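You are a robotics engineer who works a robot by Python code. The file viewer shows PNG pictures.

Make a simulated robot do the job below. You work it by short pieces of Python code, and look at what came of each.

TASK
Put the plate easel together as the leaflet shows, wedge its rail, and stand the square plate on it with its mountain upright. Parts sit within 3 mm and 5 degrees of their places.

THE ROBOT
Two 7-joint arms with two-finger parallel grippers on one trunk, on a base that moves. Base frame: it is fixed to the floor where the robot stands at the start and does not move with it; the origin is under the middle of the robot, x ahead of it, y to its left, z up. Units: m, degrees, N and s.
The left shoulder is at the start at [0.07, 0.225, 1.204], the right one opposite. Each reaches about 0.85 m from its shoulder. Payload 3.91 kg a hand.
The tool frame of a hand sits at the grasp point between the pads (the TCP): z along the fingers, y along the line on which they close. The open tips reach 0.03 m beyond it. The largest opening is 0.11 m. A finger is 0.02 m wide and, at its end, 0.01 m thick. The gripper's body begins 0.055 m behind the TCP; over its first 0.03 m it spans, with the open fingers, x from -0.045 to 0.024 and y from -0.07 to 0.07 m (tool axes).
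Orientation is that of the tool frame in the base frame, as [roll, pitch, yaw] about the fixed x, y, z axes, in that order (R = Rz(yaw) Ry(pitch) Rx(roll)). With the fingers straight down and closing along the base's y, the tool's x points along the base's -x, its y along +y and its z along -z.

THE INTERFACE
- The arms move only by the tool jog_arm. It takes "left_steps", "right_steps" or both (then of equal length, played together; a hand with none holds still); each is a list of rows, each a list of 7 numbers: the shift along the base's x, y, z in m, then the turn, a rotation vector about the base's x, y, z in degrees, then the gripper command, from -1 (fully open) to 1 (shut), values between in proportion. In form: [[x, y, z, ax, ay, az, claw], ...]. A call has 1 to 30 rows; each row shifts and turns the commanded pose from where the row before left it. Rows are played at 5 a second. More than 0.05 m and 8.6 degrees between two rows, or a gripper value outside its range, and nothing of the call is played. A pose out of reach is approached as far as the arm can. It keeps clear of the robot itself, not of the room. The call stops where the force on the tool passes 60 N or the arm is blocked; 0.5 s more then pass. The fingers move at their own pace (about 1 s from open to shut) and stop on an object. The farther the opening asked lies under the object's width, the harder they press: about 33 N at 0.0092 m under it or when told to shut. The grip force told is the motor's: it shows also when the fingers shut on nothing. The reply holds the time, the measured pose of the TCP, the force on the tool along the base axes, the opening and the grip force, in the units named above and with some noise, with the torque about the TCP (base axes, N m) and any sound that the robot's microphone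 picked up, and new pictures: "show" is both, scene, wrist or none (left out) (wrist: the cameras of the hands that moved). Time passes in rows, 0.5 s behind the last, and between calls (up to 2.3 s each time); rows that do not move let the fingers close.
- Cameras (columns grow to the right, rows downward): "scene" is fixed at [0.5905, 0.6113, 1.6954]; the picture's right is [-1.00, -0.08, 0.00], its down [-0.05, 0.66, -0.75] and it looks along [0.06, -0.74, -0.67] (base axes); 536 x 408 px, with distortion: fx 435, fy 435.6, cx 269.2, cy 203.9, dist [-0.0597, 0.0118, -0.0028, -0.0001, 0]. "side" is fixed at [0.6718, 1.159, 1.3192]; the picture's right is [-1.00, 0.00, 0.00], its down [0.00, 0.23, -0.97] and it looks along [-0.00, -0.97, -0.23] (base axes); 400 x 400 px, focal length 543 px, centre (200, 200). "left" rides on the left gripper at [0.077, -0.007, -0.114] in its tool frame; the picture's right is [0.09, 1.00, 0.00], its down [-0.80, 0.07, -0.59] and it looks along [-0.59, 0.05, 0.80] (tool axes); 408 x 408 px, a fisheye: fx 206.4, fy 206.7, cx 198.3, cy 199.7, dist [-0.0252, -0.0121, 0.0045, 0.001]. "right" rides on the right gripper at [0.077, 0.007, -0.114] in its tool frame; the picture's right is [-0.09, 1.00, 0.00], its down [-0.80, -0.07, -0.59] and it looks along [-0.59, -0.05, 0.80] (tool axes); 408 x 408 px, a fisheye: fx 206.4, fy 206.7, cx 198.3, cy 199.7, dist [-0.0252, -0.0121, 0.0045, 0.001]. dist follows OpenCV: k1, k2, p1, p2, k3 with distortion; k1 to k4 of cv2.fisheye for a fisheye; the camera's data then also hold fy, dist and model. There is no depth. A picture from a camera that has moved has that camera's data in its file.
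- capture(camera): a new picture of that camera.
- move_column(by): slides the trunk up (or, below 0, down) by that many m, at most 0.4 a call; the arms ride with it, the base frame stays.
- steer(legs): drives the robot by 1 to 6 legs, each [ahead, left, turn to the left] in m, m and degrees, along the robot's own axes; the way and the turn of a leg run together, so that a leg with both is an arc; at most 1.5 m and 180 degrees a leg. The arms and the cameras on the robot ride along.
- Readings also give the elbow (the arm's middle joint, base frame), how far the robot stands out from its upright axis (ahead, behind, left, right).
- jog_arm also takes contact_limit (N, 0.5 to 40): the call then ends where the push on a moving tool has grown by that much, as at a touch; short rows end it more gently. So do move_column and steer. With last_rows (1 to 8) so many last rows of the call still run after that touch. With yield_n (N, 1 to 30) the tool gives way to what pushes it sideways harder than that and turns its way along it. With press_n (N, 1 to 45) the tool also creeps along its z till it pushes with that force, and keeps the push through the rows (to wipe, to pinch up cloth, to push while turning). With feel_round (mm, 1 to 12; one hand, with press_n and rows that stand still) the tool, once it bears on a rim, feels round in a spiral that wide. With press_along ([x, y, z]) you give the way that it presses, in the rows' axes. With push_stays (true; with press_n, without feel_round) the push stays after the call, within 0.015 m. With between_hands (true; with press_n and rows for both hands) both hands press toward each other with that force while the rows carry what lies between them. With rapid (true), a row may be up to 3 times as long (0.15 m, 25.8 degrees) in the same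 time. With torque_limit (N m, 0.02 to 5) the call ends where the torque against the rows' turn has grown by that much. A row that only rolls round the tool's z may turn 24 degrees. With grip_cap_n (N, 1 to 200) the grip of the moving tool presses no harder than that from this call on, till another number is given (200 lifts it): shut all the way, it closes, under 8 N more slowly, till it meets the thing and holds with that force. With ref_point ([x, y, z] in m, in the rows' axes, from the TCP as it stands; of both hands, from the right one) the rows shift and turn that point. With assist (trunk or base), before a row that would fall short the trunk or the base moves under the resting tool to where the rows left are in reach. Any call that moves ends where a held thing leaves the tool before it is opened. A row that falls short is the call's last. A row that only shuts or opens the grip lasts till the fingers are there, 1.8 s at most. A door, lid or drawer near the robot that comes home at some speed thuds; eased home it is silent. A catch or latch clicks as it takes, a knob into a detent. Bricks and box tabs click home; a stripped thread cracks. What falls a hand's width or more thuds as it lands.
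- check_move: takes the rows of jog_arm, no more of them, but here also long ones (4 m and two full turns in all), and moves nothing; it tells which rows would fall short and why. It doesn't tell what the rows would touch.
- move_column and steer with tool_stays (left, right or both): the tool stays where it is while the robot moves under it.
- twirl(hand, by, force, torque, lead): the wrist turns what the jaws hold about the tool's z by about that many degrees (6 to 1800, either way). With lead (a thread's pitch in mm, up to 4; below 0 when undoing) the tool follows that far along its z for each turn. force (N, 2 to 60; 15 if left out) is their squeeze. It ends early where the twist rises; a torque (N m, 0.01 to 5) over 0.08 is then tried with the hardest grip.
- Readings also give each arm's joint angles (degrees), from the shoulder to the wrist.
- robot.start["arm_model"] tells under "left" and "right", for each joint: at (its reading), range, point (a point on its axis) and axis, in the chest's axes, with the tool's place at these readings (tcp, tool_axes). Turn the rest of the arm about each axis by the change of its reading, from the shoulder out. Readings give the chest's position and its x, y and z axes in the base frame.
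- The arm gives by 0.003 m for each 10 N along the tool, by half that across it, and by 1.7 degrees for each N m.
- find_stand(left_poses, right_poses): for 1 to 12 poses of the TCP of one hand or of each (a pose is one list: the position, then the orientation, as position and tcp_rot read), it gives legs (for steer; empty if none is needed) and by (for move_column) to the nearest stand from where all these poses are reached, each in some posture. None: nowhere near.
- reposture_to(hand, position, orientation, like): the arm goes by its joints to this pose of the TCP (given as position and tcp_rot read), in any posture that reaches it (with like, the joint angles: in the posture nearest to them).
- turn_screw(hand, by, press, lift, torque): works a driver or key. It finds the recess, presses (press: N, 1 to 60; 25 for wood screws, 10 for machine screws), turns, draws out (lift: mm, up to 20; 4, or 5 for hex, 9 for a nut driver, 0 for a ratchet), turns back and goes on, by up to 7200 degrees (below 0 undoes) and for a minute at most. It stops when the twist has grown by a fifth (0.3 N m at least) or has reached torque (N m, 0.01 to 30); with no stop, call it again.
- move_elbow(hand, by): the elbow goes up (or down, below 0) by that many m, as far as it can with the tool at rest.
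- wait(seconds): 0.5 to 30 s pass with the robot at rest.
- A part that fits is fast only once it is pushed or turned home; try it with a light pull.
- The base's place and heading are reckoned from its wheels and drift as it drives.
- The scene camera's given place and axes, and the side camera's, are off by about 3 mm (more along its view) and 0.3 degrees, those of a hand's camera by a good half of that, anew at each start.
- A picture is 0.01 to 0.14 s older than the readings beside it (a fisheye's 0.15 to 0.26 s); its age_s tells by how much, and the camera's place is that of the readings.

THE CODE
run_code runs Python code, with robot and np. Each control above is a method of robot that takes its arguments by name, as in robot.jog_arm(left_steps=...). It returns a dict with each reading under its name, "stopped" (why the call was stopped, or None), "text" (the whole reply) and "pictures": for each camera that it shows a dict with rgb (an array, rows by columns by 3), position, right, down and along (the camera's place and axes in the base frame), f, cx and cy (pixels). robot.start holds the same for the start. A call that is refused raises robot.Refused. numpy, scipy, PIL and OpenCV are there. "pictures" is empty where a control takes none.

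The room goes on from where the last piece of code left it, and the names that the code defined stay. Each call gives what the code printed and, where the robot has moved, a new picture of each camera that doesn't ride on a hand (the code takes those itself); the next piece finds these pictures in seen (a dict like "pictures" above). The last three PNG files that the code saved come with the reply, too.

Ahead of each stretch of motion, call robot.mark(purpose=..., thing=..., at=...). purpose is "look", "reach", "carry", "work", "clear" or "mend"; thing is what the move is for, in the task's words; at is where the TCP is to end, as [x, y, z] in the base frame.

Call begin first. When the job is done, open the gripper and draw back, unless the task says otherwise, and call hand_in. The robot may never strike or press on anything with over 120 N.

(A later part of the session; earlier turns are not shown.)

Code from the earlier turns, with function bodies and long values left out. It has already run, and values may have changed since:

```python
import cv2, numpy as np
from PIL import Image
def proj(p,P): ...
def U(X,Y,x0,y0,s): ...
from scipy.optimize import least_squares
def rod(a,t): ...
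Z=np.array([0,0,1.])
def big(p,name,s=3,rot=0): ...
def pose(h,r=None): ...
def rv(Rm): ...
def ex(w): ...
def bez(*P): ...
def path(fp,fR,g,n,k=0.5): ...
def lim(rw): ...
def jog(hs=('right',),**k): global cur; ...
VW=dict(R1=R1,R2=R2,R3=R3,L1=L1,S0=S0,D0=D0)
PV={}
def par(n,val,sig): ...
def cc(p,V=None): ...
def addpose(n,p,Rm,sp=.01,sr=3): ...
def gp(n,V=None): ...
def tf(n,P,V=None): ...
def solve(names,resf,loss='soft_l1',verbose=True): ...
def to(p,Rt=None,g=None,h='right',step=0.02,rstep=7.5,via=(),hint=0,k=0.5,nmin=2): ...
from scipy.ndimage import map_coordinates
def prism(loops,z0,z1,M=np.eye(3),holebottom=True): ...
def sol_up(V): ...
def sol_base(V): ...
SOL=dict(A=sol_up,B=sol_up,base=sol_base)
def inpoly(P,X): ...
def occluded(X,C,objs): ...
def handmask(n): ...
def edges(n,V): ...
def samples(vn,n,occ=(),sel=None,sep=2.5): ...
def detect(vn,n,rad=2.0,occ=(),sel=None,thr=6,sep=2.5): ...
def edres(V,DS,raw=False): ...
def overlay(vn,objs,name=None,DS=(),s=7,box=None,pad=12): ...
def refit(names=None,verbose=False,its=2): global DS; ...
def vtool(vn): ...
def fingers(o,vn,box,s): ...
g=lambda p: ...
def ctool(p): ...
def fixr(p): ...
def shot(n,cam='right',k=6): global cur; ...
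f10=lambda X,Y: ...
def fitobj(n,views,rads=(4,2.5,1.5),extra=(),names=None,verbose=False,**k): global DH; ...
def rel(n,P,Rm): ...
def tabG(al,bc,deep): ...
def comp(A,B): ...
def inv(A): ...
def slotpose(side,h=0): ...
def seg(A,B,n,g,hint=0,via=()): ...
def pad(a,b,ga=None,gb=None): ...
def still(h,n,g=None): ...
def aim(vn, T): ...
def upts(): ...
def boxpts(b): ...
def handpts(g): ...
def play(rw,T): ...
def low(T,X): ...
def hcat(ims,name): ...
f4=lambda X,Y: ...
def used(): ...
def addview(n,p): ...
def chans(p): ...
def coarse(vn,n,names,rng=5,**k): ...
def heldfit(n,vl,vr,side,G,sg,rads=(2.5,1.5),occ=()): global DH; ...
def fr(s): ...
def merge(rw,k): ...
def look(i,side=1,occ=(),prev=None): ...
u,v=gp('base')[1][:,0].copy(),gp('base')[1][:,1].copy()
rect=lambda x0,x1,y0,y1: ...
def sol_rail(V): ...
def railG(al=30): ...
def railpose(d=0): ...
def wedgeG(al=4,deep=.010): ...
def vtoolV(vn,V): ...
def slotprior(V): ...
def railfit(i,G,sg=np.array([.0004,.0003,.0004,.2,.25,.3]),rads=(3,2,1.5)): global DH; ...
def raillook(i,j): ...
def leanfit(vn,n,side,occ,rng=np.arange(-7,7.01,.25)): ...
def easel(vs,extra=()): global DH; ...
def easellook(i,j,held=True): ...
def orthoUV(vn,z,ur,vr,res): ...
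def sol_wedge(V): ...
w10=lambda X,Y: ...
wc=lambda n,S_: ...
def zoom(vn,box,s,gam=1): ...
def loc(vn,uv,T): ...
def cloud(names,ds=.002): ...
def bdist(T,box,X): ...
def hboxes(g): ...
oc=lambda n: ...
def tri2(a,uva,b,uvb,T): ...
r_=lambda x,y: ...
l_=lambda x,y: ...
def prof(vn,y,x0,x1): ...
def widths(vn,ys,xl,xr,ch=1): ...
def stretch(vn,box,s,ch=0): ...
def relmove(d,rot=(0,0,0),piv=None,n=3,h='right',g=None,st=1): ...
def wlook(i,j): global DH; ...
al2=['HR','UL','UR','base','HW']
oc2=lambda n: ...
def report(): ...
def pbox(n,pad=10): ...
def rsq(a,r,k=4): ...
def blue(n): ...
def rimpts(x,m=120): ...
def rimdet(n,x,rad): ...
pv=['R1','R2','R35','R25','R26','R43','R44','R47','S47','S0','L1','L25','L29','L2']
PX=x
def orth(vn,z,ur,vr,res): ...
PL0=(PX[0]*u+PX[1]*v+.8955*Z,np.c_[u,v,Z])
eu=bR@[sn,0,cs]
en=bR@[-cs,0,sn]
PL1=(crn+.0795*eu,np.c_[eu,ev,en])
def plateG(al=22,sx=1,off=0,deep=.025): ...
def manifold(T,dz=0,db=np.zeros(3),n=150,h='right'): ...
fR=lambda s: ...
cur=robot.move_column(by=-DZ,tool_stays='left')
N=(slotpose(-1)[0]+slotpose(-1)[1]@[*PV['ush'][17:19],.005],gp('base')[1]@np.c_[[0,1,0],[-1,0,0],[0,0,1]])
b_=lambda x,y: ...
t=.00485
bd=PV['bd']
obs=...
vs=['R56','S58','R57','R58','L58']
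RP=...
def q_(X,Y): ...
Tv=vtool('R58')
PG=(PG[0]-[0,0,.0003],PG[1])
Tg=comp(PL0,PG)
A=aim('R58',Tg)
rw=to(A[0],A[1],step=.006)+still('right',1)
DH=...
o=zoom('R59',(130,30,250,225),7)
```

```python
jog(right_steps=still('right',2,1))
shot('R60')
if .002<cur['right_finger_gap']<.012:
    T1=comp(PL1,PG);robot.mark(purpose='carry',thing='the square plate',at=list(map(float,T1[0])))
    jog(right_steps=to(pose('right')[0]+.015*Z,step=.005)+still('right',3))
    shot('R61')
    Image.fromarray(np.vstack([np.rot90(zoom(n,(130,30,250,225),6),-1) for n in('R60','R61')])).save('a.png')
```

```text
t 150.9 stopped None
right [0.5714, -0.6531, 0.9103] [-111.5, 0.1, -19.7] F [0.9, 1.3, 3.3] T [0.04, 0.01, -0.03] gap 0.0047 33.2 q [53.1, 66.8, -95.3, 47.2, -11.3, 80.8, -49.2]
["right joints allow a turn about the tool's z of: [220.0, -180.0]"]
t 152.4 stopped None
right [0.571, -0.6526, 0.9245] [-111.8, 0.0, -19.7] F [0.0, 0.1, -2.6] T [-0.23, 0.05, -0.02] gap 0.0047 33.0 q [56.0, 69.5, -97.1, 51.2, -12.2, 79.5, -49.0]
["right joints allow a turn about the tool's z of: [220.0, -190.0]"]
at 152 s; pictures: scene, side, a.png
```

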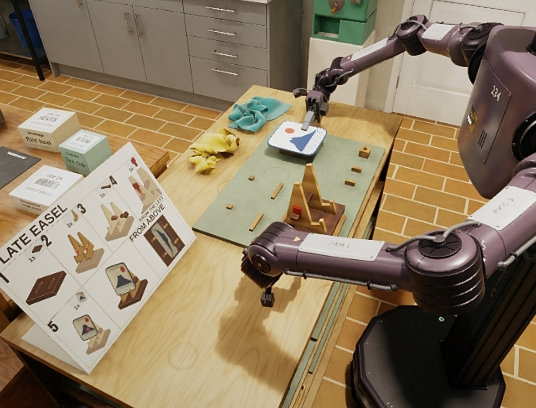

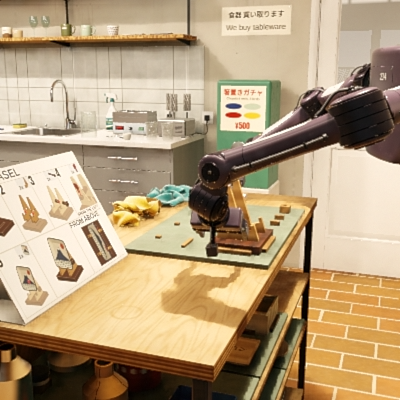

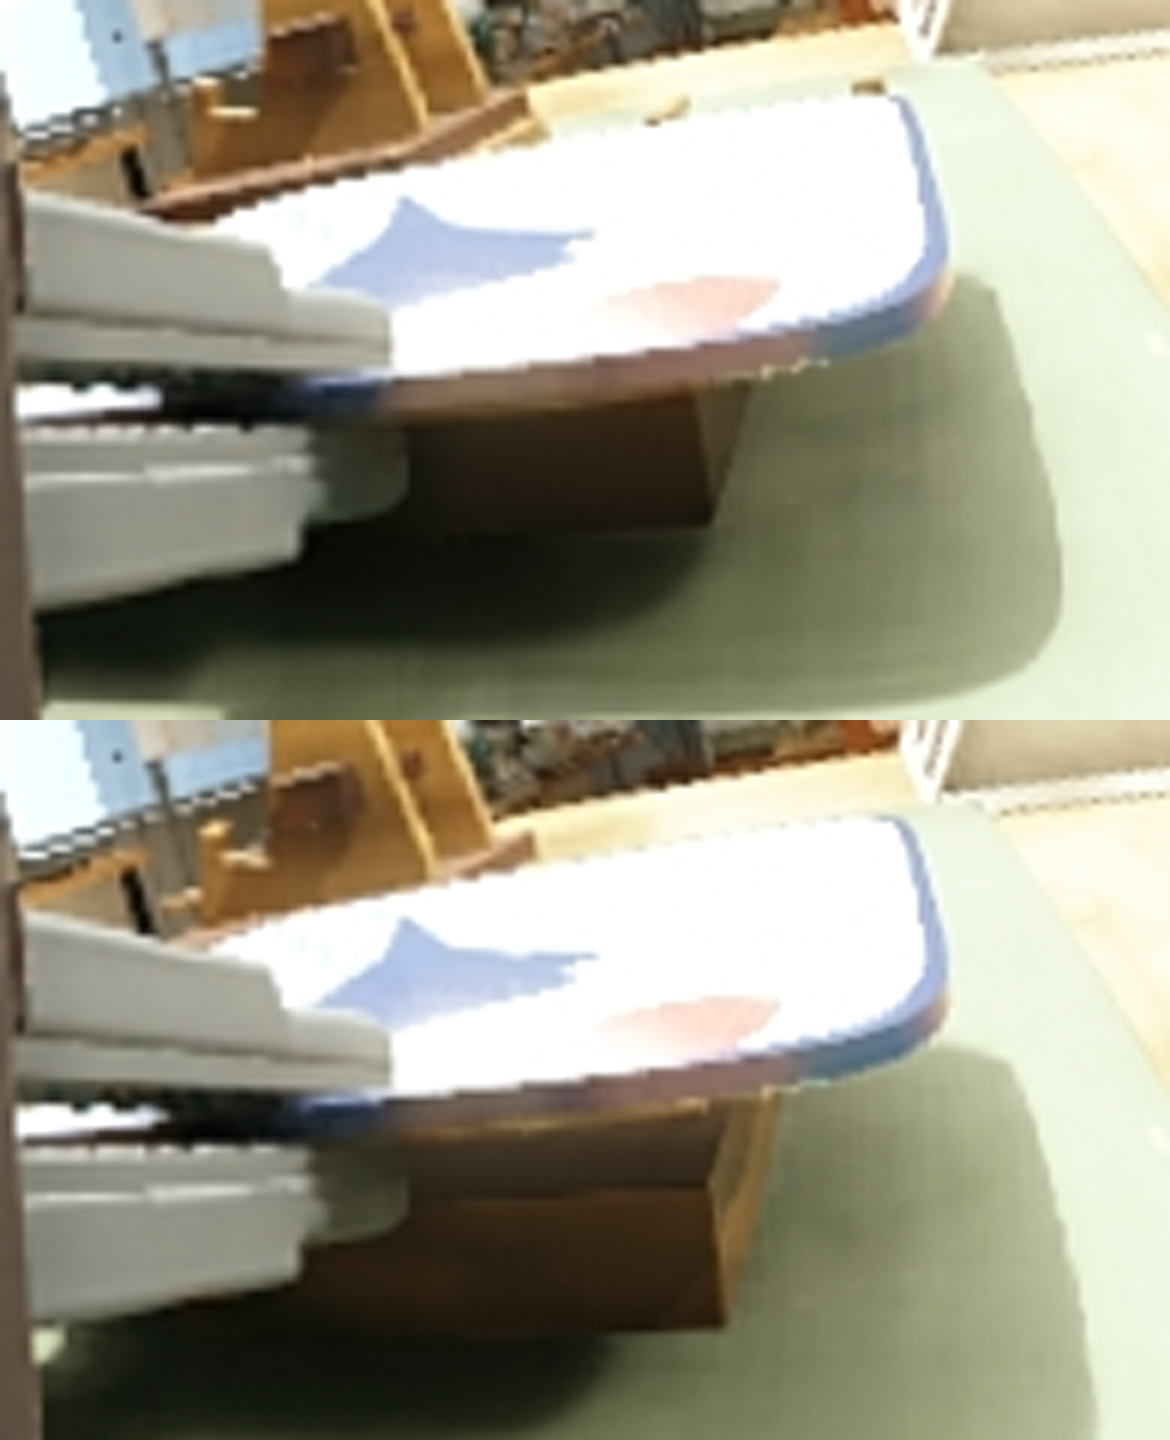

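```python
par('pd',np.array([.0795,.025,.0113,.0157]),np.array([.001,.002,.0005,.0001]))
def sol_plate(V):
    a,r,z0,z1=V['pd'];return [prism([rsq(a,r,4)],z0,z1)]
SOL['PT']=sol_plate
RL=(rimpts(PX)-PL0[0])@PL0[1]
def rimdet2(n,rad,obj='PT'):
    global rimpts
    keep=rimpts;rimpts=lambda x,m=120:tf(obj,RL)
    try: return rimdet(n,None,rad)
    finally: rimpts=keep
GP=comp(inv(vtool('R59')),PL0)   # plate in tool, before closing
P_=rsq(.0795,.025,4);P_=np.vstack([P_+(np.roll(P_,-1,0)-P_)*t for t in np.linspace(0,1,30,endpoint=False)])
PLC=np.vstack([np.c_[P_,np.full(len(P_),z)] for z in(.0113,.0157)]+[np.c_[P_*s,np.full(len(P_),z)] for s,z in((.8,.0055),(.62,0),(.5,0),(.3,0))])
from scipy.spatial import cKDTree
EZ=cloud(['UL','UR','HR','base','HW']);KT=cKDTree(EZ)
T0=pose('right');P0=comp(T0,GP)
Pm=(PL1[0]+.02*eu+.022*en-.185*v,PL1[1]);Pa=(PL1[0]+.024*eu+.005*en,PL1[1])
def ppath(fp,fR,n,k=.5):
    TT=lambda s:comp((fp(s),fR(s)),inv(GP));return path(lambda s:TT(s)[0],lambda s:TT(s)[1],1,n,k)
dR=rv(Pm[1]@P0[1].T)
rwA=ppath(bez(P0[0],P0[0]+.045*Z-.04*u+.02*v,Pm[0]-.07*v-.02*Z+.02*u,Pm[0]),lambda s:ex(dR*s)@P0[1],18,.6)
rwB=ppath(bez(Pm[0],Pm[0]+.1*v+.01*eu,Pa[0]+.02*en+.005*eu,Pa[0]),lambda s:Pa[1],14,.6);print(lim(rwA),lim(rwB))
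for T in play(rwA+rwB,T0):
    P=comp(T,GP);X=PLC@P[1].T+P[0];print((P[0]@np.c_[u,v,Z]).round(3),'low',(X[X[:,2].argmin()]@np.c_[u,v,Z]).round(3),'easel',round(KT.query(X)[0].min()*1e3),{k:round(bdist(T,b,EZ)*1e3) for k,b in hboxes(.005).items()},low(T,handpts(.005))[2].round(3))
print(robot.check_move(right_steps=[list(map(float,r)) for r in rwA+merge(rwB,2)+[[*(-.025*eu),0,0,0,1]]])['text'])
```

```text
(18, np.float64(0.0197), np.float64(5.19)) (14, np.float64(0.0219), np.float64(0.0))
[ 0.759 -0.338  0.908] low [ 0.803 -0.383  0.908] easel 152 {'fing': 289, 'fing2': 320, 'body': 354, 'cam': 421} 0.878
[ 0.755 -0.336  0.912] low [ 0.706 -0.37   0.91 ] easel 150 {'fing': 287, 'fing2': 317, 'body': 352, 'cam': 419} 0.881
[ 0.75  -0.334  0.917] low [ 0.701 -0.368  0.913] easel 147 {'fing': 283, 'fing2': 314, 'body': 350, 'cam': 415} 0.884
[ 0.743 -0.331  0.923] low [ 0.694 -0.364  0.916] easel 143 {'fing': 279, 'fing2': 310, 'body': 347, 'cam': 411} 0.887
[ 0.734 -0.327  0.931] low [ 0.686 -0.361  0.92 ] easel 139 {'fing': 274, 'fing2': 305, 'body': 343, 'cam': 405} 0.892
[ 0.723 -0.322  0.939] low [ 0.676 -0.356  0.925] easel 134 {'fing': 268, 'fing2': 300, 'body': 340, 'cam': 400} 0.897
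[ 0.711 -0.317  0.947] low [ 0.633 -0.371  0.93 ] easel 130 {'fing': 262, 'fing2': 295, 'body': 335, 'cam': 394} 0.903
[ 0.697 -0.31   0.956] low [ 0.621 -0.365  0.932] easel 125 {'fing': 257, 'fing2': 289, 'body': 330, 'cam': 389} 0.91
[ 0.683 -0.303  0.966] low [ 0.608 -0.357  0.935] easel 120 {'fing': 251, 'fing2': 284, 'body': 324, 'cam': 383} 0.917
[ 0.668 -0.295  0.975] low [ 0.597 -0.349  0.937] easel 114 {'fing': 245, 'fing2': 279, 'body': 317, 'cam': 379} 0.924
[ 0.653 -0.286  0.983] low [ 0.586 -0.34   0.939] easel 107 {'fing': 240, 'fing2': 272, 'body': 309, 'cam': 372} 0.931
[ 0.639 -0.276  0.991] low [ 0.576 -0.331  0.942] easel 101 {'fing': 233, 'fing2': 266, 'body': 299, 'cam': 364} 0.938
[ 0.627 -0.266  0.998] low [ 0.569 -0.321  0.944] easel 94 {'fing': 227, 'fing2': 258, 'body': 290, 'cam': 355} 0.944
[ 0.617 -0.256  1.005] low [ 0.563 -0.31   0.945] easel 88 {'fing': 219, 'fing2': 251, 'body': 280, 'cam': 347} 0.95
[ 0.608 -0.246  1.01 ] low [ 0.559 -0.3    0.947] easel 81 {'fing': 211, 'fing2': 243, 'body': 271, 'cam': 339} 0.956
[ 0.601 -0.236  1.015] low [ 0.556 -0.291  0.948] easel 75 {'fing': 203, 'fing2': 236, 'body': 262, 'cam': 332} 0.96
[ 0.597 -0.227  1.018] low [ 0.556 -0.173  0.949] easel 70 {'fing': 196, 'fing2': 229, 'body': 253, 'cam': 325} 0.964
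[ 0.594 -0.22   1.021] low [ 0.556 -0.165  0.95 ] easel 65 {'fing': 190, 'fing2': 223, 'body': 246, 'cam': 319} 0.967
[ 0.592 -0.214  1.022] low [ 0.556 -0.159  0.95 ] easel 62 {'fing': 185, 'fing2': 218, 'body': 241, 'cam': 315} 0.97
[ 0.592 -0.203  1.023] low [ 0.557 -0.148  0.951] easel 55 {'fing': 175, 'fing2': 208, 'body': 231, 'cam': 305} 0.971
[ 0.592 -0.187  1.025] low [ 0.557 -0.133  0.953] easel 45 {'fing': 162, 'fing2': 195, 'body': 219, 'cam': 290} 0.972
[ 0.593 -0.168  1.026] low [ 0.558 -0.114  0.954] easel 30 {'fing': 145, 'fing2': 178, 'body': 204, 'cam': 273} 0.973
[ 0.593 -0.147  1.027] low [ 0.558 -0.093  0.955] easel 18 {'fing': 128, 'fing2': 160, 'body': 187, 'cam': 253} 0.975
[ 0.594 -0.125  1.028] low [ 0.558 -0.071  0.956] easel 15 {'fing': 109, 'fing2': 142, 'body': 171, 'cam': 233} 0.976
[ 0.594 -0.104  1.029] low [ 0.559 -0.049  0.957] easel 16 {'fing': 89, 'fing2': 124, 'body': 155, 'cam': 214} 0.976
[ 0.595 -0.084  1.029] low [ 0.56  -0.029  0.957] easel 16 {'fing': 70, 'fing2': 105, 'body': 142, 'cam': 195} 0.977
[ 0.596 -0.067  1.029] low [ 0.561 -0.012  0.957] easel 16 {'fing': 53, 'fing2': 88, 'body': 127, 'cam': 179} 0.976
[ 0.598 -0.052  1.028] low [0.563 0.002 0.956] easel 16 {'fing': 39, 'fing2': 74, 'body': 113, 'cam': 165} 0.975
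[ 0.6   -0.042  1.027] low [0.565 0.013 0.955] easel 14 {'fing': 29, 'fing2': 64, 'body': 103, 'cam': 155} 0.974
[ 0.602 -0.035  1.025] low [0.567 0.02  0.953] easel 12 {'fing': 21, 'fing2': 56, 'body': 95, 'cam': 147} 0.973
[ 0.605 -0.031  1.024] low [0.57  0.023 0.951] easel 9 {'fing': 16, 'fing2': 51, 'body': 90, 'cam': 143} 0.971
[ 0.607 -0.029  1.022] low [0.572 0.025 0.95 ] easel 6 {'fing': 14, 'fing2': 49, 'body': 88, 'cam': 140} 0.969
[ 0.609 -0.029  1.021] low [0.574 0.026 0.949] easel 4 {'fing': 13, 'fing2': 48, 'body': 87, 'cam': 139} 0.968
every row is in reach
at 152 s; pictures: scene, side
```

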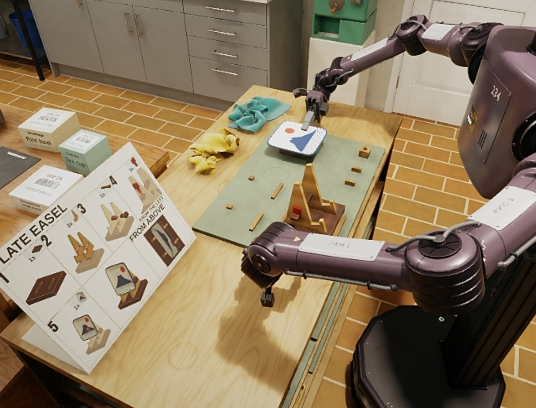

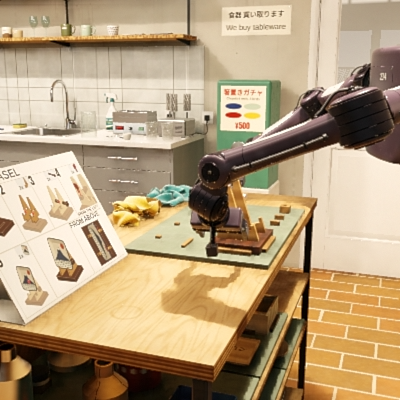

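```python
jog(right_steps=rwA+still('right',1))
shot('R62');shot('L62','left');shot('S62','scene')
big(VW['R62'],'a.png',3)
hcat([zoom('R61',(130,30,250,225),5),zoom('R62',(130,30,250,225),5)],'b.png')
big(VW['L62'],'c.png',3,rot=2)
```

```text
t 156.4 stopped None
right [0.4437, -0.4746, 1.0269] [-111.7, -71.9, -19.3] F [-0.5, 0.0, -2.8] T [-0.23, 0.12, 0.0] gap 0.0045 33.1 q [33.9, 102.2, -99.1, 120.8, 40.1, 38.0, -101.9]
["right joints allow a turn about the tool's z of: [280.0, -70.0]"]
at 156 s; pictures: scene, side, a.png, b.png, c.png
```

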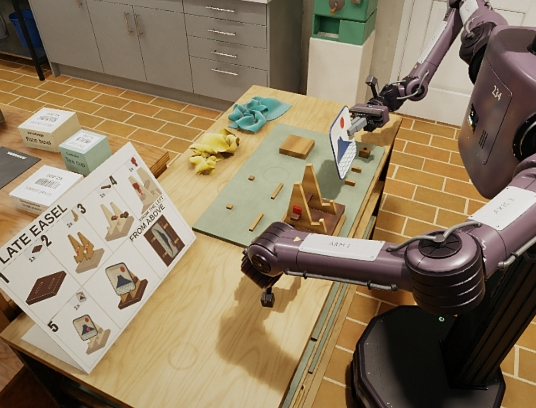

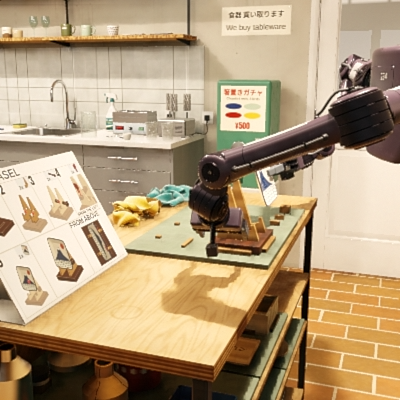

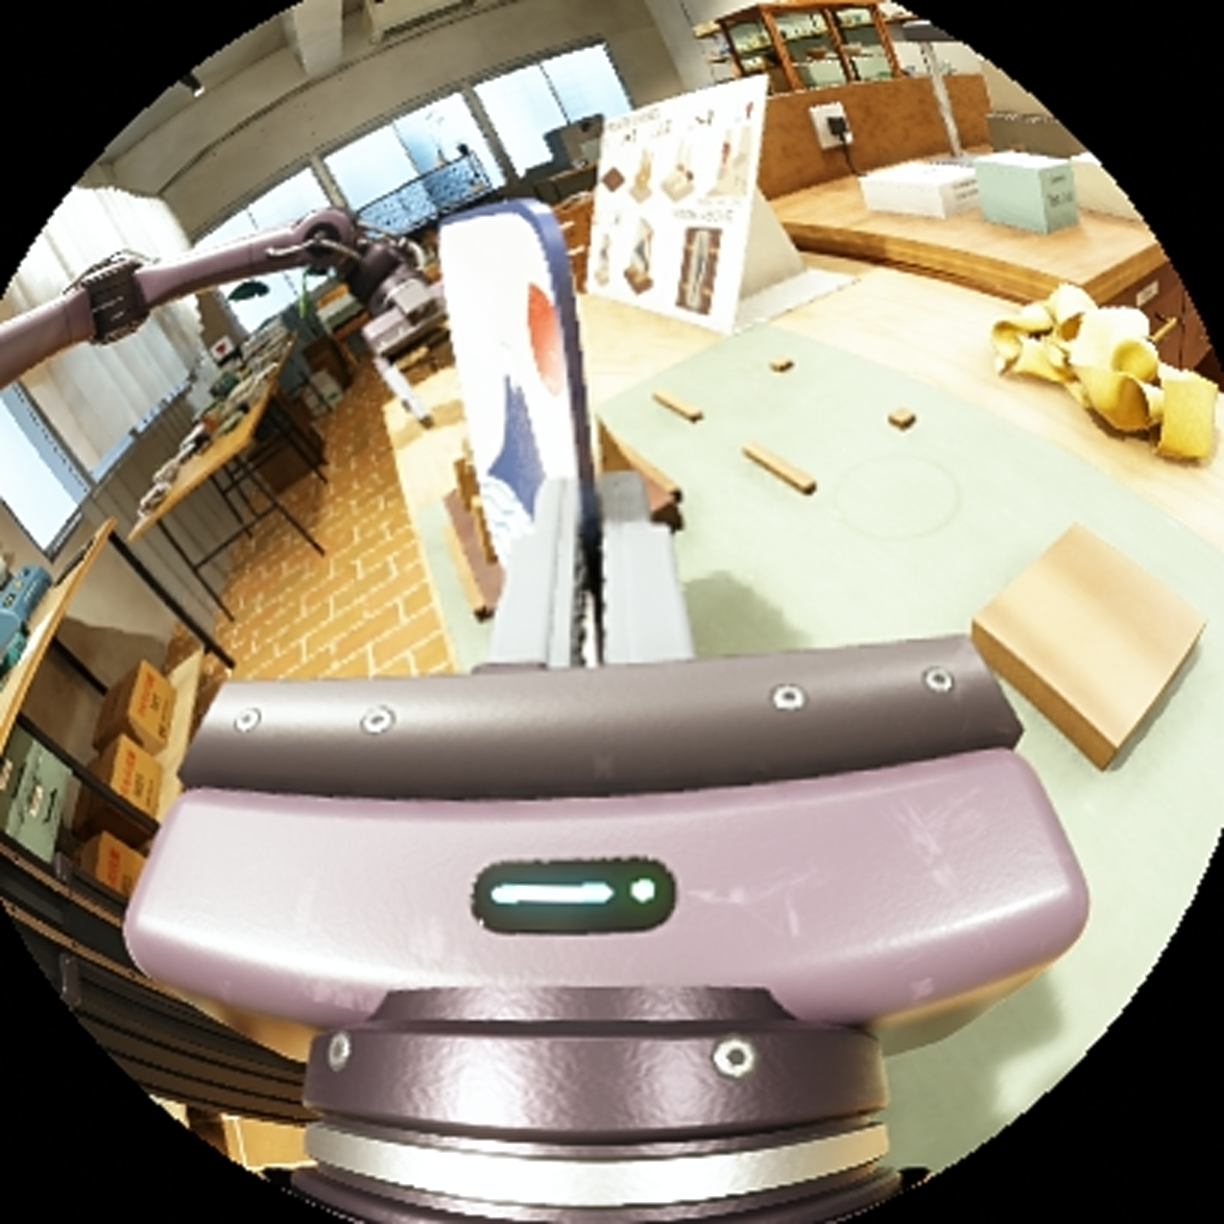

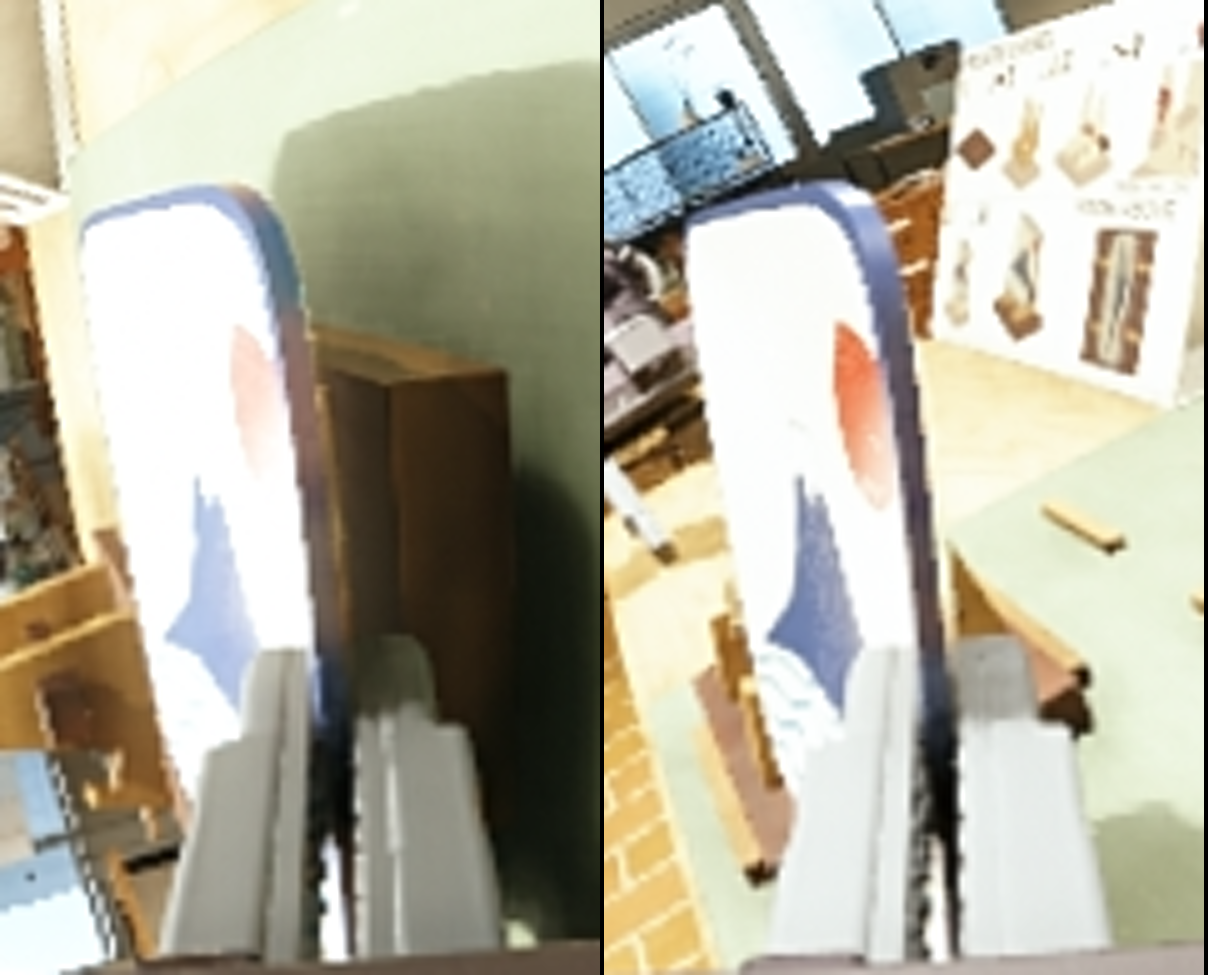

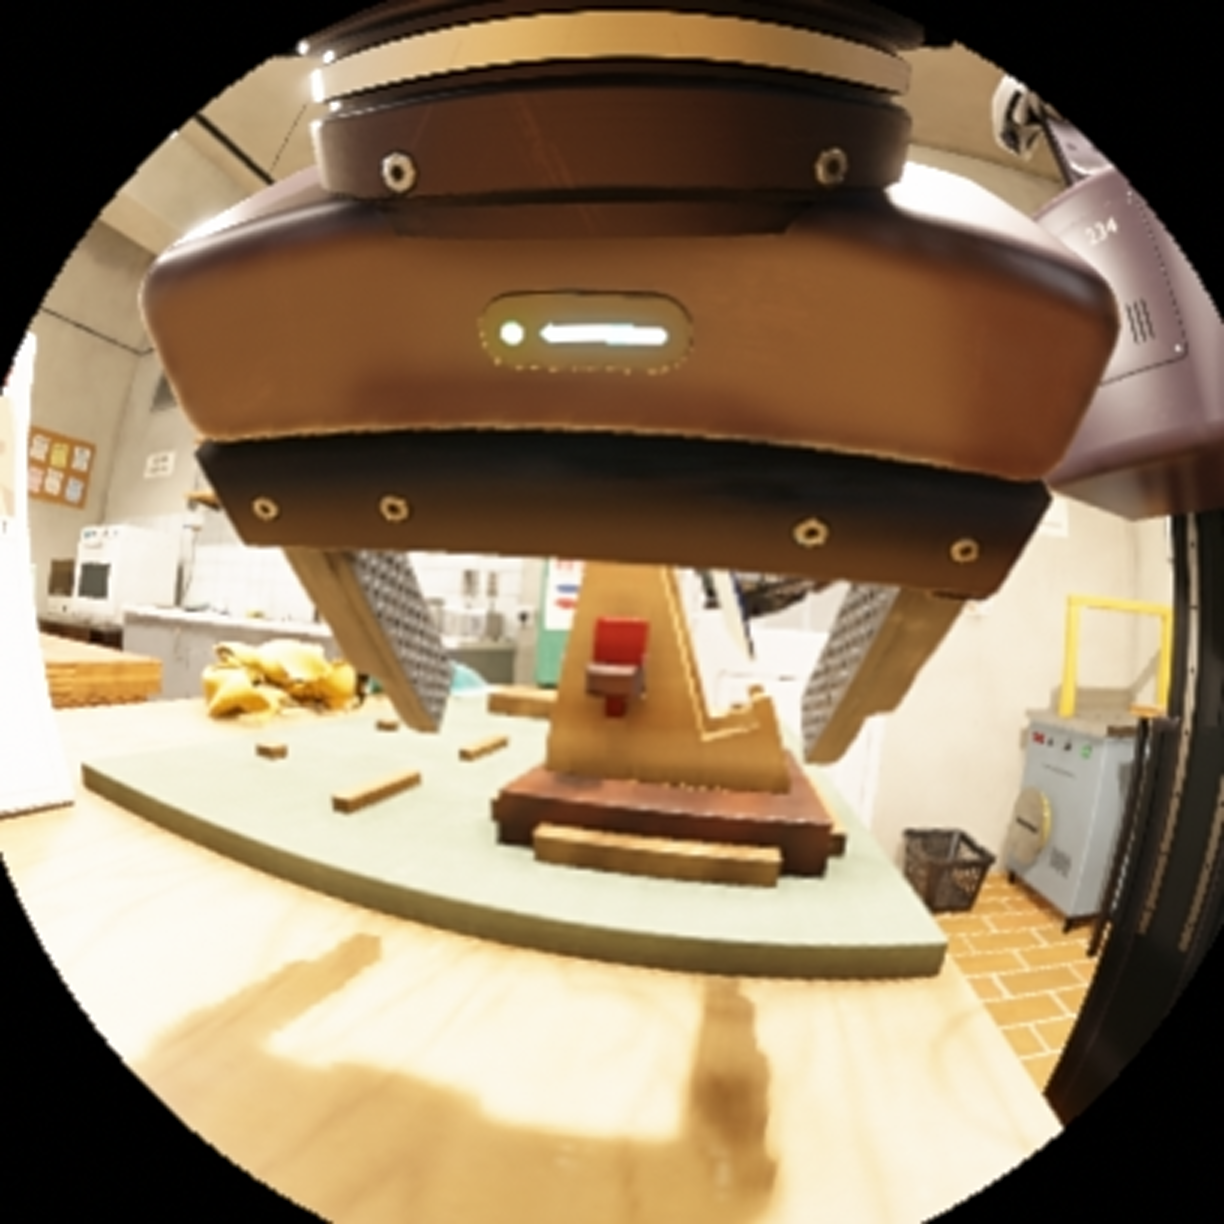

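```python
def mkbox(n,p,d):
    par('d'+n,np.array(d,float),np.full(3,.002));addpose(n,p,np.c_[u,v,Z],[.004,.004,.002],[.05,.05,1.])
    def f(V,n=n):
        a,b,h=V['d'+n];Mx=np.c_[[1,0,0],[0,0,1],[0,-1,0]].astype(float);p1=prism([rect(-a,a,-h,0)],-b,b,Mx);return [prism([rect(-a,a,-b,b)],-h,0),(p1[0][[1,3,5,7]],p1[1])]
    SOL[n]=f
I3=(np.zeros(3),np.c_[u,v,Z]);B=lambda x,y:U(x,y,0,0,3)
LM={'c1':[('R56',B(921,319)),('R48',B(1004,415)),('R62',B(781,361))],'c2':[('R56',B(910,513)),('R48',B(942,619)),('R62',B(902,413))],
'b1l':[('R56',B(770,231)),('R48',B(854,290)),('R62',B(657,393))],'b1r':[('R56',B(781,346)),('R48',B(843,436)),('R62',B(698,412))],
'b2l':[('R56',B(786,454)),('R48',B(822,553)),('R62',B(748,445))],'b2r':[('R56',B(789,545)),('R62',B(811,482))]}
LP={}
for n,ob in LM.items():
    o_=[]
    for w,q in ob:
        o,d=loc(w,q,I3);o_.append(o+d*(.8842-o[2])/d[2])
    print(n,[x[:2].round(4) for x in o_]);LP[n]=np.mean(o_[:-1],0)@I3[1].T
mkbox('c1',LP['c1'],[.006,.006,.008]);mkbox('c2',LP['c2'],[.006,.006,.008]);mkbox('b1',(LP['b1l']+LP['b1r'])/2,[.004,.032,.008]);mkbox('b2',(LP['b2l']+LP['b2r'])/2,[.004,.032,.008])
lm=['c1','c2','b1','b2']
for rad in(2,1.3):
    DH=[detect(w,n,rad=rad,sep=2) for w in ['R56','R48','R55','S58'] for n in lm]
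    solve(lm+['d'+n for n in lm],lambda V:edres(V,DH),verbose=False)
for n in lm: print(n,gp(n)[0]@I3[1],PV['d'+n])
hcat([overlay('R56',lm,None,DH,s=6),overlay('R62',lm,None,DH,s=6)],'a.png')
addpose('PT',*comp(vtool('R62'),GP),.002,1)
overlay('R62',['PT','base','UL','UR'],'b.png',box=(130,50,250,225))
overlay('S62',['PT'],'c.png',s=12)
```

```text
c1 [array([0.8247, 0.0048]), array([0.8251, 0.0053]), array([0.8268, 0.0079])]
c2 [array([ 0.825 , -0.1346]), array([ 0.8253, -0.1348]), array([ 0.8286, -0.1317])]
b1l [array([0.7322, 0.061 ]), array([0.7315, 0.0615]), array([0.729 , 0.0597])]
b1r [array([ 0.7322, -0.0077]), array([ 0.7332, -0.0089]), array([ 0.7332, -0.004 ])]
b2l [array([ 0.732 , -0.0782]), array([ 0.7318, -0.0773]), array([ 0.731 , -0.0769])]
b2r [array([ 0.7333, -0.1475]), array([ 0.7334, -0.1437])]
c1 [0.825  0.0031 0.886 ] [0.0074 0.0064 0.0067]
c2 [ 0.8255 -0.1353  0.8854] [0.0071 0.0066 0.007 ]
b1 [0.7309 0.027  0.8869] [0.0048 0.034  0.0071]
b2 [ 0.732  -0.1109  0.8846] [0.0049 0.0325 0.0062]
b.png (130, 50, 250, 225) 7
c.png (317, 95, 368, 188) 12
at 156 s; pictures: a.png, b.png, c.png
```

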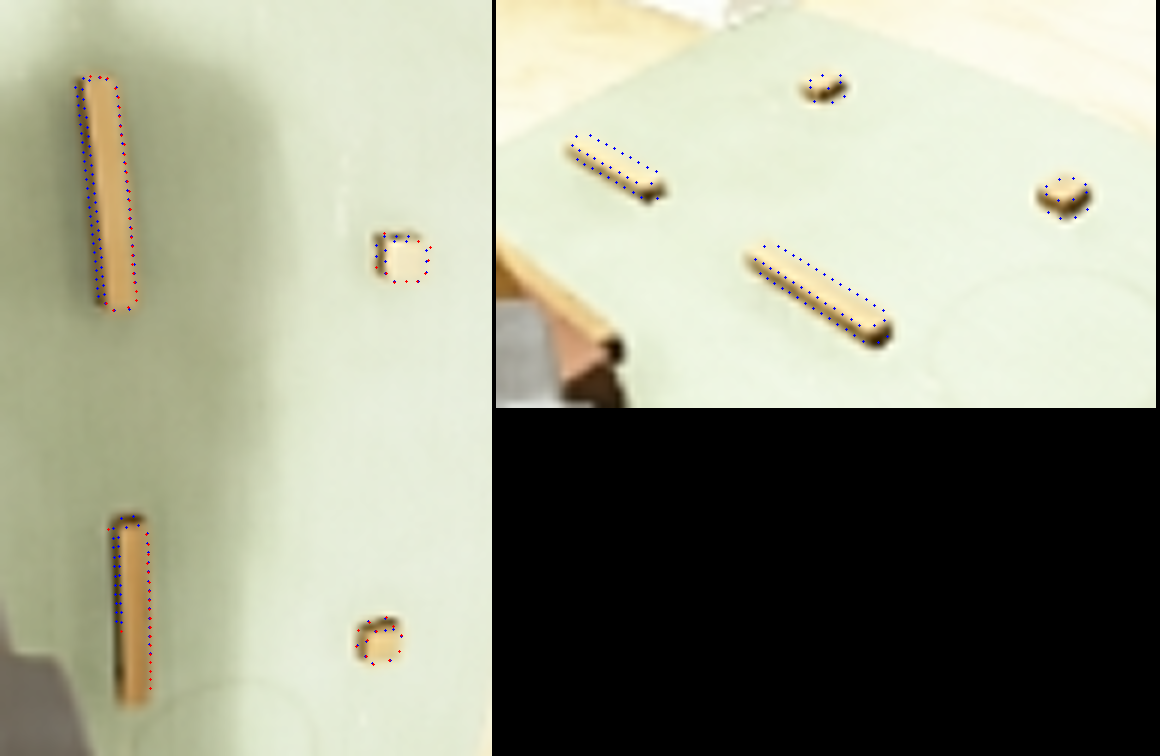

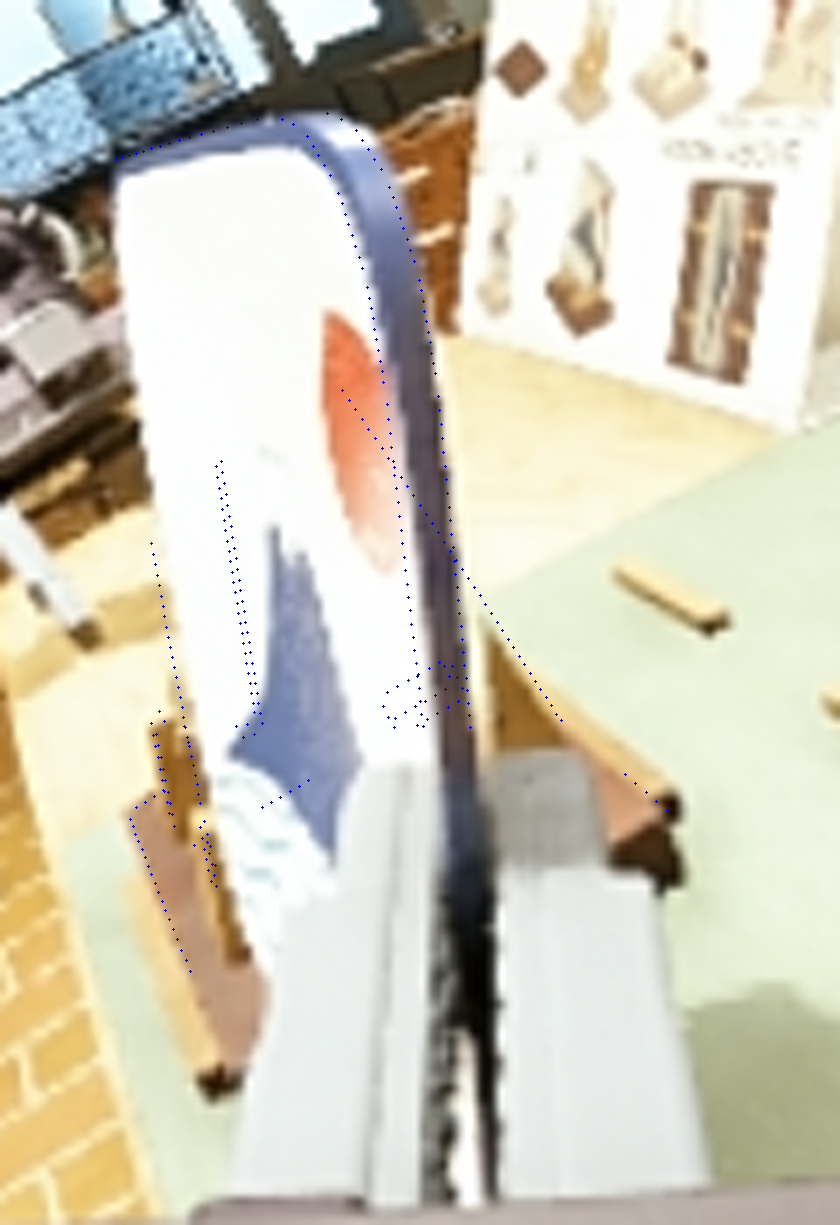

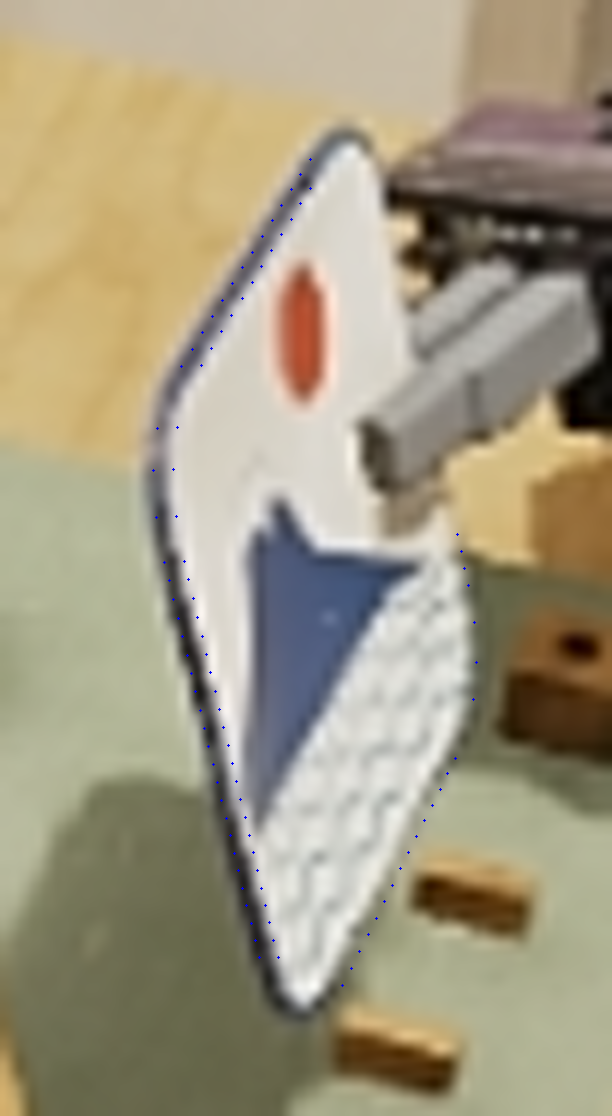

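```python
def sup(a,n,m=120):
    t=np.linspace(0,2*np.pi,m,endpoint=False);r=a/(abs(np.cos(t))**n+abs(np.sin(t))**n)**(1/n);return np.c_[r*np.cos(t),r*np.sin(t)]
rim_old=rimpts
def rimpts(x,m=120): return np.c_[sup(x[4],x[5],m),np.zeros(m)]@(rod(Z,x[3])@np.c_[u,v,Z]).T+x[0]*u+x[1]*v+x[2]*Z
x=np.r_[PX[:5],7.]
for rad in (3,2):
    RD=[rimdet(n,x,rad) for n in pv+['R57']];RD=[d for d in RD if len(d[1])>5];CC={d[0]:cc(d[0]) for d in RD}
    f=lambda x:[((proj(CC[n],rimpts(x)[I])-q)*nr).sum(1) for n,I,q,nr in RD]
    x=least_squares(lambda x:np.concatenate(f(x)),x,loss='soft_l1',f_scale=.5,x_scale=[.001,.001,.001,1,.001,.3]).x;print(x)
print([(d[0],len(e),e.std().round(2)) for d,e in zip(RD,f(x))]);PX2=x
# rings: 0 inner (white/blue), 1 outer top, 2 outer bottom
par('ps',np.array([.0768,.0798,x[5],.0157,.0150,.0113]),np.array([.001,.001,1,.0005,.0005,.0005]))
def rings(V,m=120):
    ai,ao,n,zt,zi,zb=V['ps'];return np.vstack([np.c_[sup(ai,n,m),np.full(m,zi)],np.c_[sup(ao,n,m),np.full(m,zt)],np.c_[sup(ao,n,m),np.full(m,zb)]])
def psil(vn,obj,pad=0):
    q=proj(cc(vn),tf(obj,rings(PV)));m=np.zeros(VW[vn]['rgb'].shape[:2],np.uint8)
    for k in(1,2): cv2.fillPoly(m,[q[120*k:120*k+120].round().astype(np.int32)],1)
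    for i in range(120): cv2.fillPoly(m,[q[[120+i,120+(i+1)%120,240+(i+1)%120,240+i]].round().astype(np.int32)],1)
    return cv2.dilate(m,np.ones((2*pad+1,2*pad+1),np.uint8))
def pdet(vn,obj,rad,inner=True,mask=None,occ=()):
    c=cc(vn);X=tf(obj,rings(PV));q=proj(c,X);P,Rm=gp(obj);Cl=(c['position']-P)@Rm;L=rings(PV)
    Q=q.reshape(3,120,2);tg=(np.roll(Q,-1,1)-np.roll(Q,1,1)).reshape(-1,2);ln=np.linalg.norm(tg,axis=1)/2;tg/=2*ln[:,None];nr=np.c_[tg[:,1],-tg[:,0]]
    t3=np.roll(L[120:240],-1,0)-np.roll(L[120:240],1,0);n3=np.c_[t3[:,1],-t3[:,0],0*t3[:,0]];face=((Cl-L[120:240])*n3).sum(1)>0
    if Cl[2]>.014: ok=np.r_[np.full(120,inner),~face,face]
    else: ok=np.r_[np.zeros(120,bool),face,~face]
    sil=np.where(face[:,None],Q[2],Q[1]);wd=abs(((sil-Q[0])*nr[:120]).sum(1));ok[:120]&=wd>1.8
    H,W=c['rgb'].shape[:2];ok&=(q[:,0]>6)&(q[:,0]<W-7)&(q[:,1]>6)&(q[:,1]<H-7);k=np.clip(q.round().astype(int),0,[W-1,H-1]);ok&=handmask(vn)[k[:,1],k[:,0]]==0
    if vn[0] in 'RL': ok&=np.hypot(q[:,0]-198,q[:,1]-200)<218
    if mask is not None: ok&=~mask(q)
    if occ: ok&=~occluded(X,c['position'],list(occ))
    s=np.arange(-rad-1,rad+1.01,.1);G=q[:,None]+nr[:,None]*s[None,:,None];pr=np.stack([map_coordinates(ch,[G[...,1],G[...,0]],order=3) for ch in chans(VW[vn])],-1);g=np.linalg.norm(pr[:,10:]-pr[:,:-10],axis=2);sm=s[5:-5]
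    pk=np.zeros_like(g,bool);pk[:,1:-1]=(g[:,1:-1]>=g[:,2:])&(g[:,1:-1]>g[:,:-2]);w3=np.tile(wd,3);pk&=abs(sm)[None]<=np.where(w3>1.8,np.minimum(rad,w3/2+.2),rad)[:,None]
    sc=np.where(pk,g*np.exp(-.5*(sm/rad)**2),0);j=sc.argmax(1);ok&=sc.max(1)>8
    return dict(v=vn,n=obj,I=np.where(ok)[0],uv=(q+nr*sm[j][:,None])[ok],nr=nr[ok],sig=(np.where(w3>1.8,.8,1.6)/np.sqrt(np.minimum(1,ln/2)))[ok])
def pres(V,DS,raw=False):
    L=rings(V);o=[((proj(cc(d['v'],V),tf(d['n'],L[d['I']],V))-d['uv'])*d['nr']).sum(1)/(1 if raw else d['sig']) for d in DS if len(d['I'])]
    return o if raw else np.concatenate(o)
addpose('P0',*PL0,.001,[.1,.1,.5])
def off(d,m):
    k=d['uv'].round().astype(int);ok=m[k[:,1],k[:,0]]==0;return {a:(b[ok] if isinstance(b,np.ndarray) else b) for a,b in d.items()}
for rad in(2,1.5):
    DP=[pdet(w,'P0',rad) for w in['R2','R35','R44','R47','R57','R58','R59','L29','R1','S47']]
    solve(['P0','ps','v_R57','v_R58','v_R59'],lambda V:pres(V,DP),verbose=rad<2)
print([(d['v'],len(e),e.std().round(2)) for d,e in zip(DP,pres(PV,DP,True))])
def pover(vn,obj,box,s,DS=(),objs=()):
    o=overlay(vn,list(objs),None,DS,s=s,box=box) if objs else zoom(vn,box,s);s=o.shape[1]//(box[2]-box[0]);f=lambda q:tuple(int(round(t)) for t in(q-box[:2]+.5)*s-.5)
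    for q in proj(cc(vn),tf(obj,rings(PV))): cv2.circle(o,f(q),1,(0,170,0),-1)
    for d in DS:
        if d['v']==vn:
            for q in d['uv']: cv2.circle(o,f(q),1,(255,0,0),-1)
    return o
PV['v_L62']=PV['v_L58'].copy();coarse('L62','base',['v_L62'],sel=[0,1,2,3],occ=['UR','UL','HR'],rng=3)
for rad in(2.5,1.5):
    m=psil('R62','PT',2);DH=[off(detect('R62',n,rad=rad,occ=oc2(n) if n in al2 else (),sep=1.8),m) for n in ['base','UL','UR']+lm]
    DP=[pdet('R62','PT',rad),pdet('S62','PT',rad,mask=lambda q:(q[:,0]>346)&(q[:,1]>118)&(q[:,1]<140))]
    solve(['PT','v_R62'],lambda V:np.r_[pres(V,DP),edres(V,DH)],verbose=rad<2)
print([(d['v'],len(e),e.std().round(2)) for d,e in zip(DP,pres(PV,DP,True))])
GP0=comp(inv(vtool('R59')),gp('P0'));GP=comp(inv(vtool('R62')),gp('PT'));d=comp(inv(GP0),GP);print('in hand shift',d[0]*1e3,rv(d[1]))
d=comp(inv(PL1),gp('PT'));print('to place',d[0]*1e3,rv(d[1]))
hcat([pover('R62','PT',(130,50,250,225),6,DP+DH),pover('S62','PT',(317,95,368,188),11,DP),pover('R57','P0',(180,55,265,210),6)],'a.png')
```

```text
[ 0.759  -0.338   0.9112  0.0922  0.0784  7.4448]
[ 0.759  -0.338   0.9112  0.1076  0.0784  7.4472]
[('R1', 53, np.float64(0.2)), ('R2', 64, np.float64(0.52)), ('R35', 38, np.float64(0.33)), ('R25', 14, np.float64(0.54)), ('R26', 6, np.float64(0.49)), ('R43', 20, np.float64(0.28)), ('R44', 31, np.float64(0.14)), ('R47', 35, np.float64(0.37)), ('S47', 69, np.float64(0.43)), ('S0', 68, np.float64(0.44)), ('L1', 30, np.float64(0.36)), ('L25', 13, np.float64(0.13)), ('L29', 69, np.float64(0.34)), ('L2', 13, np.float64(0.46)), ('R57', 58, np.float64(0.14))]
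P0 [ 0.6004 -0.5741  0.8954  0.0936 -0.0012  0.082 ] +- [0.0002 0.0002 0.0004 0.0799 0.0817 0.127 ]
ps [0.0772 0.079  7.0787 0.0157 0.0148 0.0115] +- [0.0002 0.0002 0.1579 0.0004 0.0003 0.0003]
v_R57 [ 0.001  -0.0001 -0.0003 -0.0154 -0.0099 -0.0846] +- [0.0007 0.0008 0.0009 0.158  0.1367 0.1523]
v_R58 [-0.0011 -0.001   0.0003 -0.0736 -0.126  -0.0167] +- [0.0005 0.0008 0.0009 0.166  0.1325 0.1336]
v_R59 [-0.001   0.0005  0.0017  0.1249 -0.1191 -0.0134] +- [0.0004 0.0008 0.001  0.1646 0.1371 0.1415]
[('R2', 79, np.float64(0.48)), ('R35', 70, np.float64(0.68)), ('R44', 87, np.float64(0.73)), ('R47', 85, np.float64(0.6)), ('R57', 123, np.float64(0.46)), ('R58', 130, np.float64(0.42)), ('R59', 118, np.float64(0.59)), ('L29', 86, np.float64(0.43)), ('R1', 69, np.float64(0.47)), ('S47', 120, np.float64(0.43))]
PT [ 0.4842 -0.4029  1.0235 -0.5653 -0.5837  0.0779] +- [0.0006 0.0012 0.0005 0.3695 0.2925 0.3358]
v_R62 [ 0.0003  0.0003 -0.0001 -0.0228 -0.1457 -0.0282] +- [0.0008 0.0008 0.0006 0.0966 0.1027 0.0969]
[('R62', 74, np.float64(0.63)), ('S62', 91, np.float64(0.33))]
in hand shift [-0.265  -1.3342 -1.0261] [-0.0317 -0.6505  0.3285]
to place [  21.0487 -187.2025   22.573 ] [ 0.5901 -0.7818  0.4672]
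at 156 s; pictures: a.png
```

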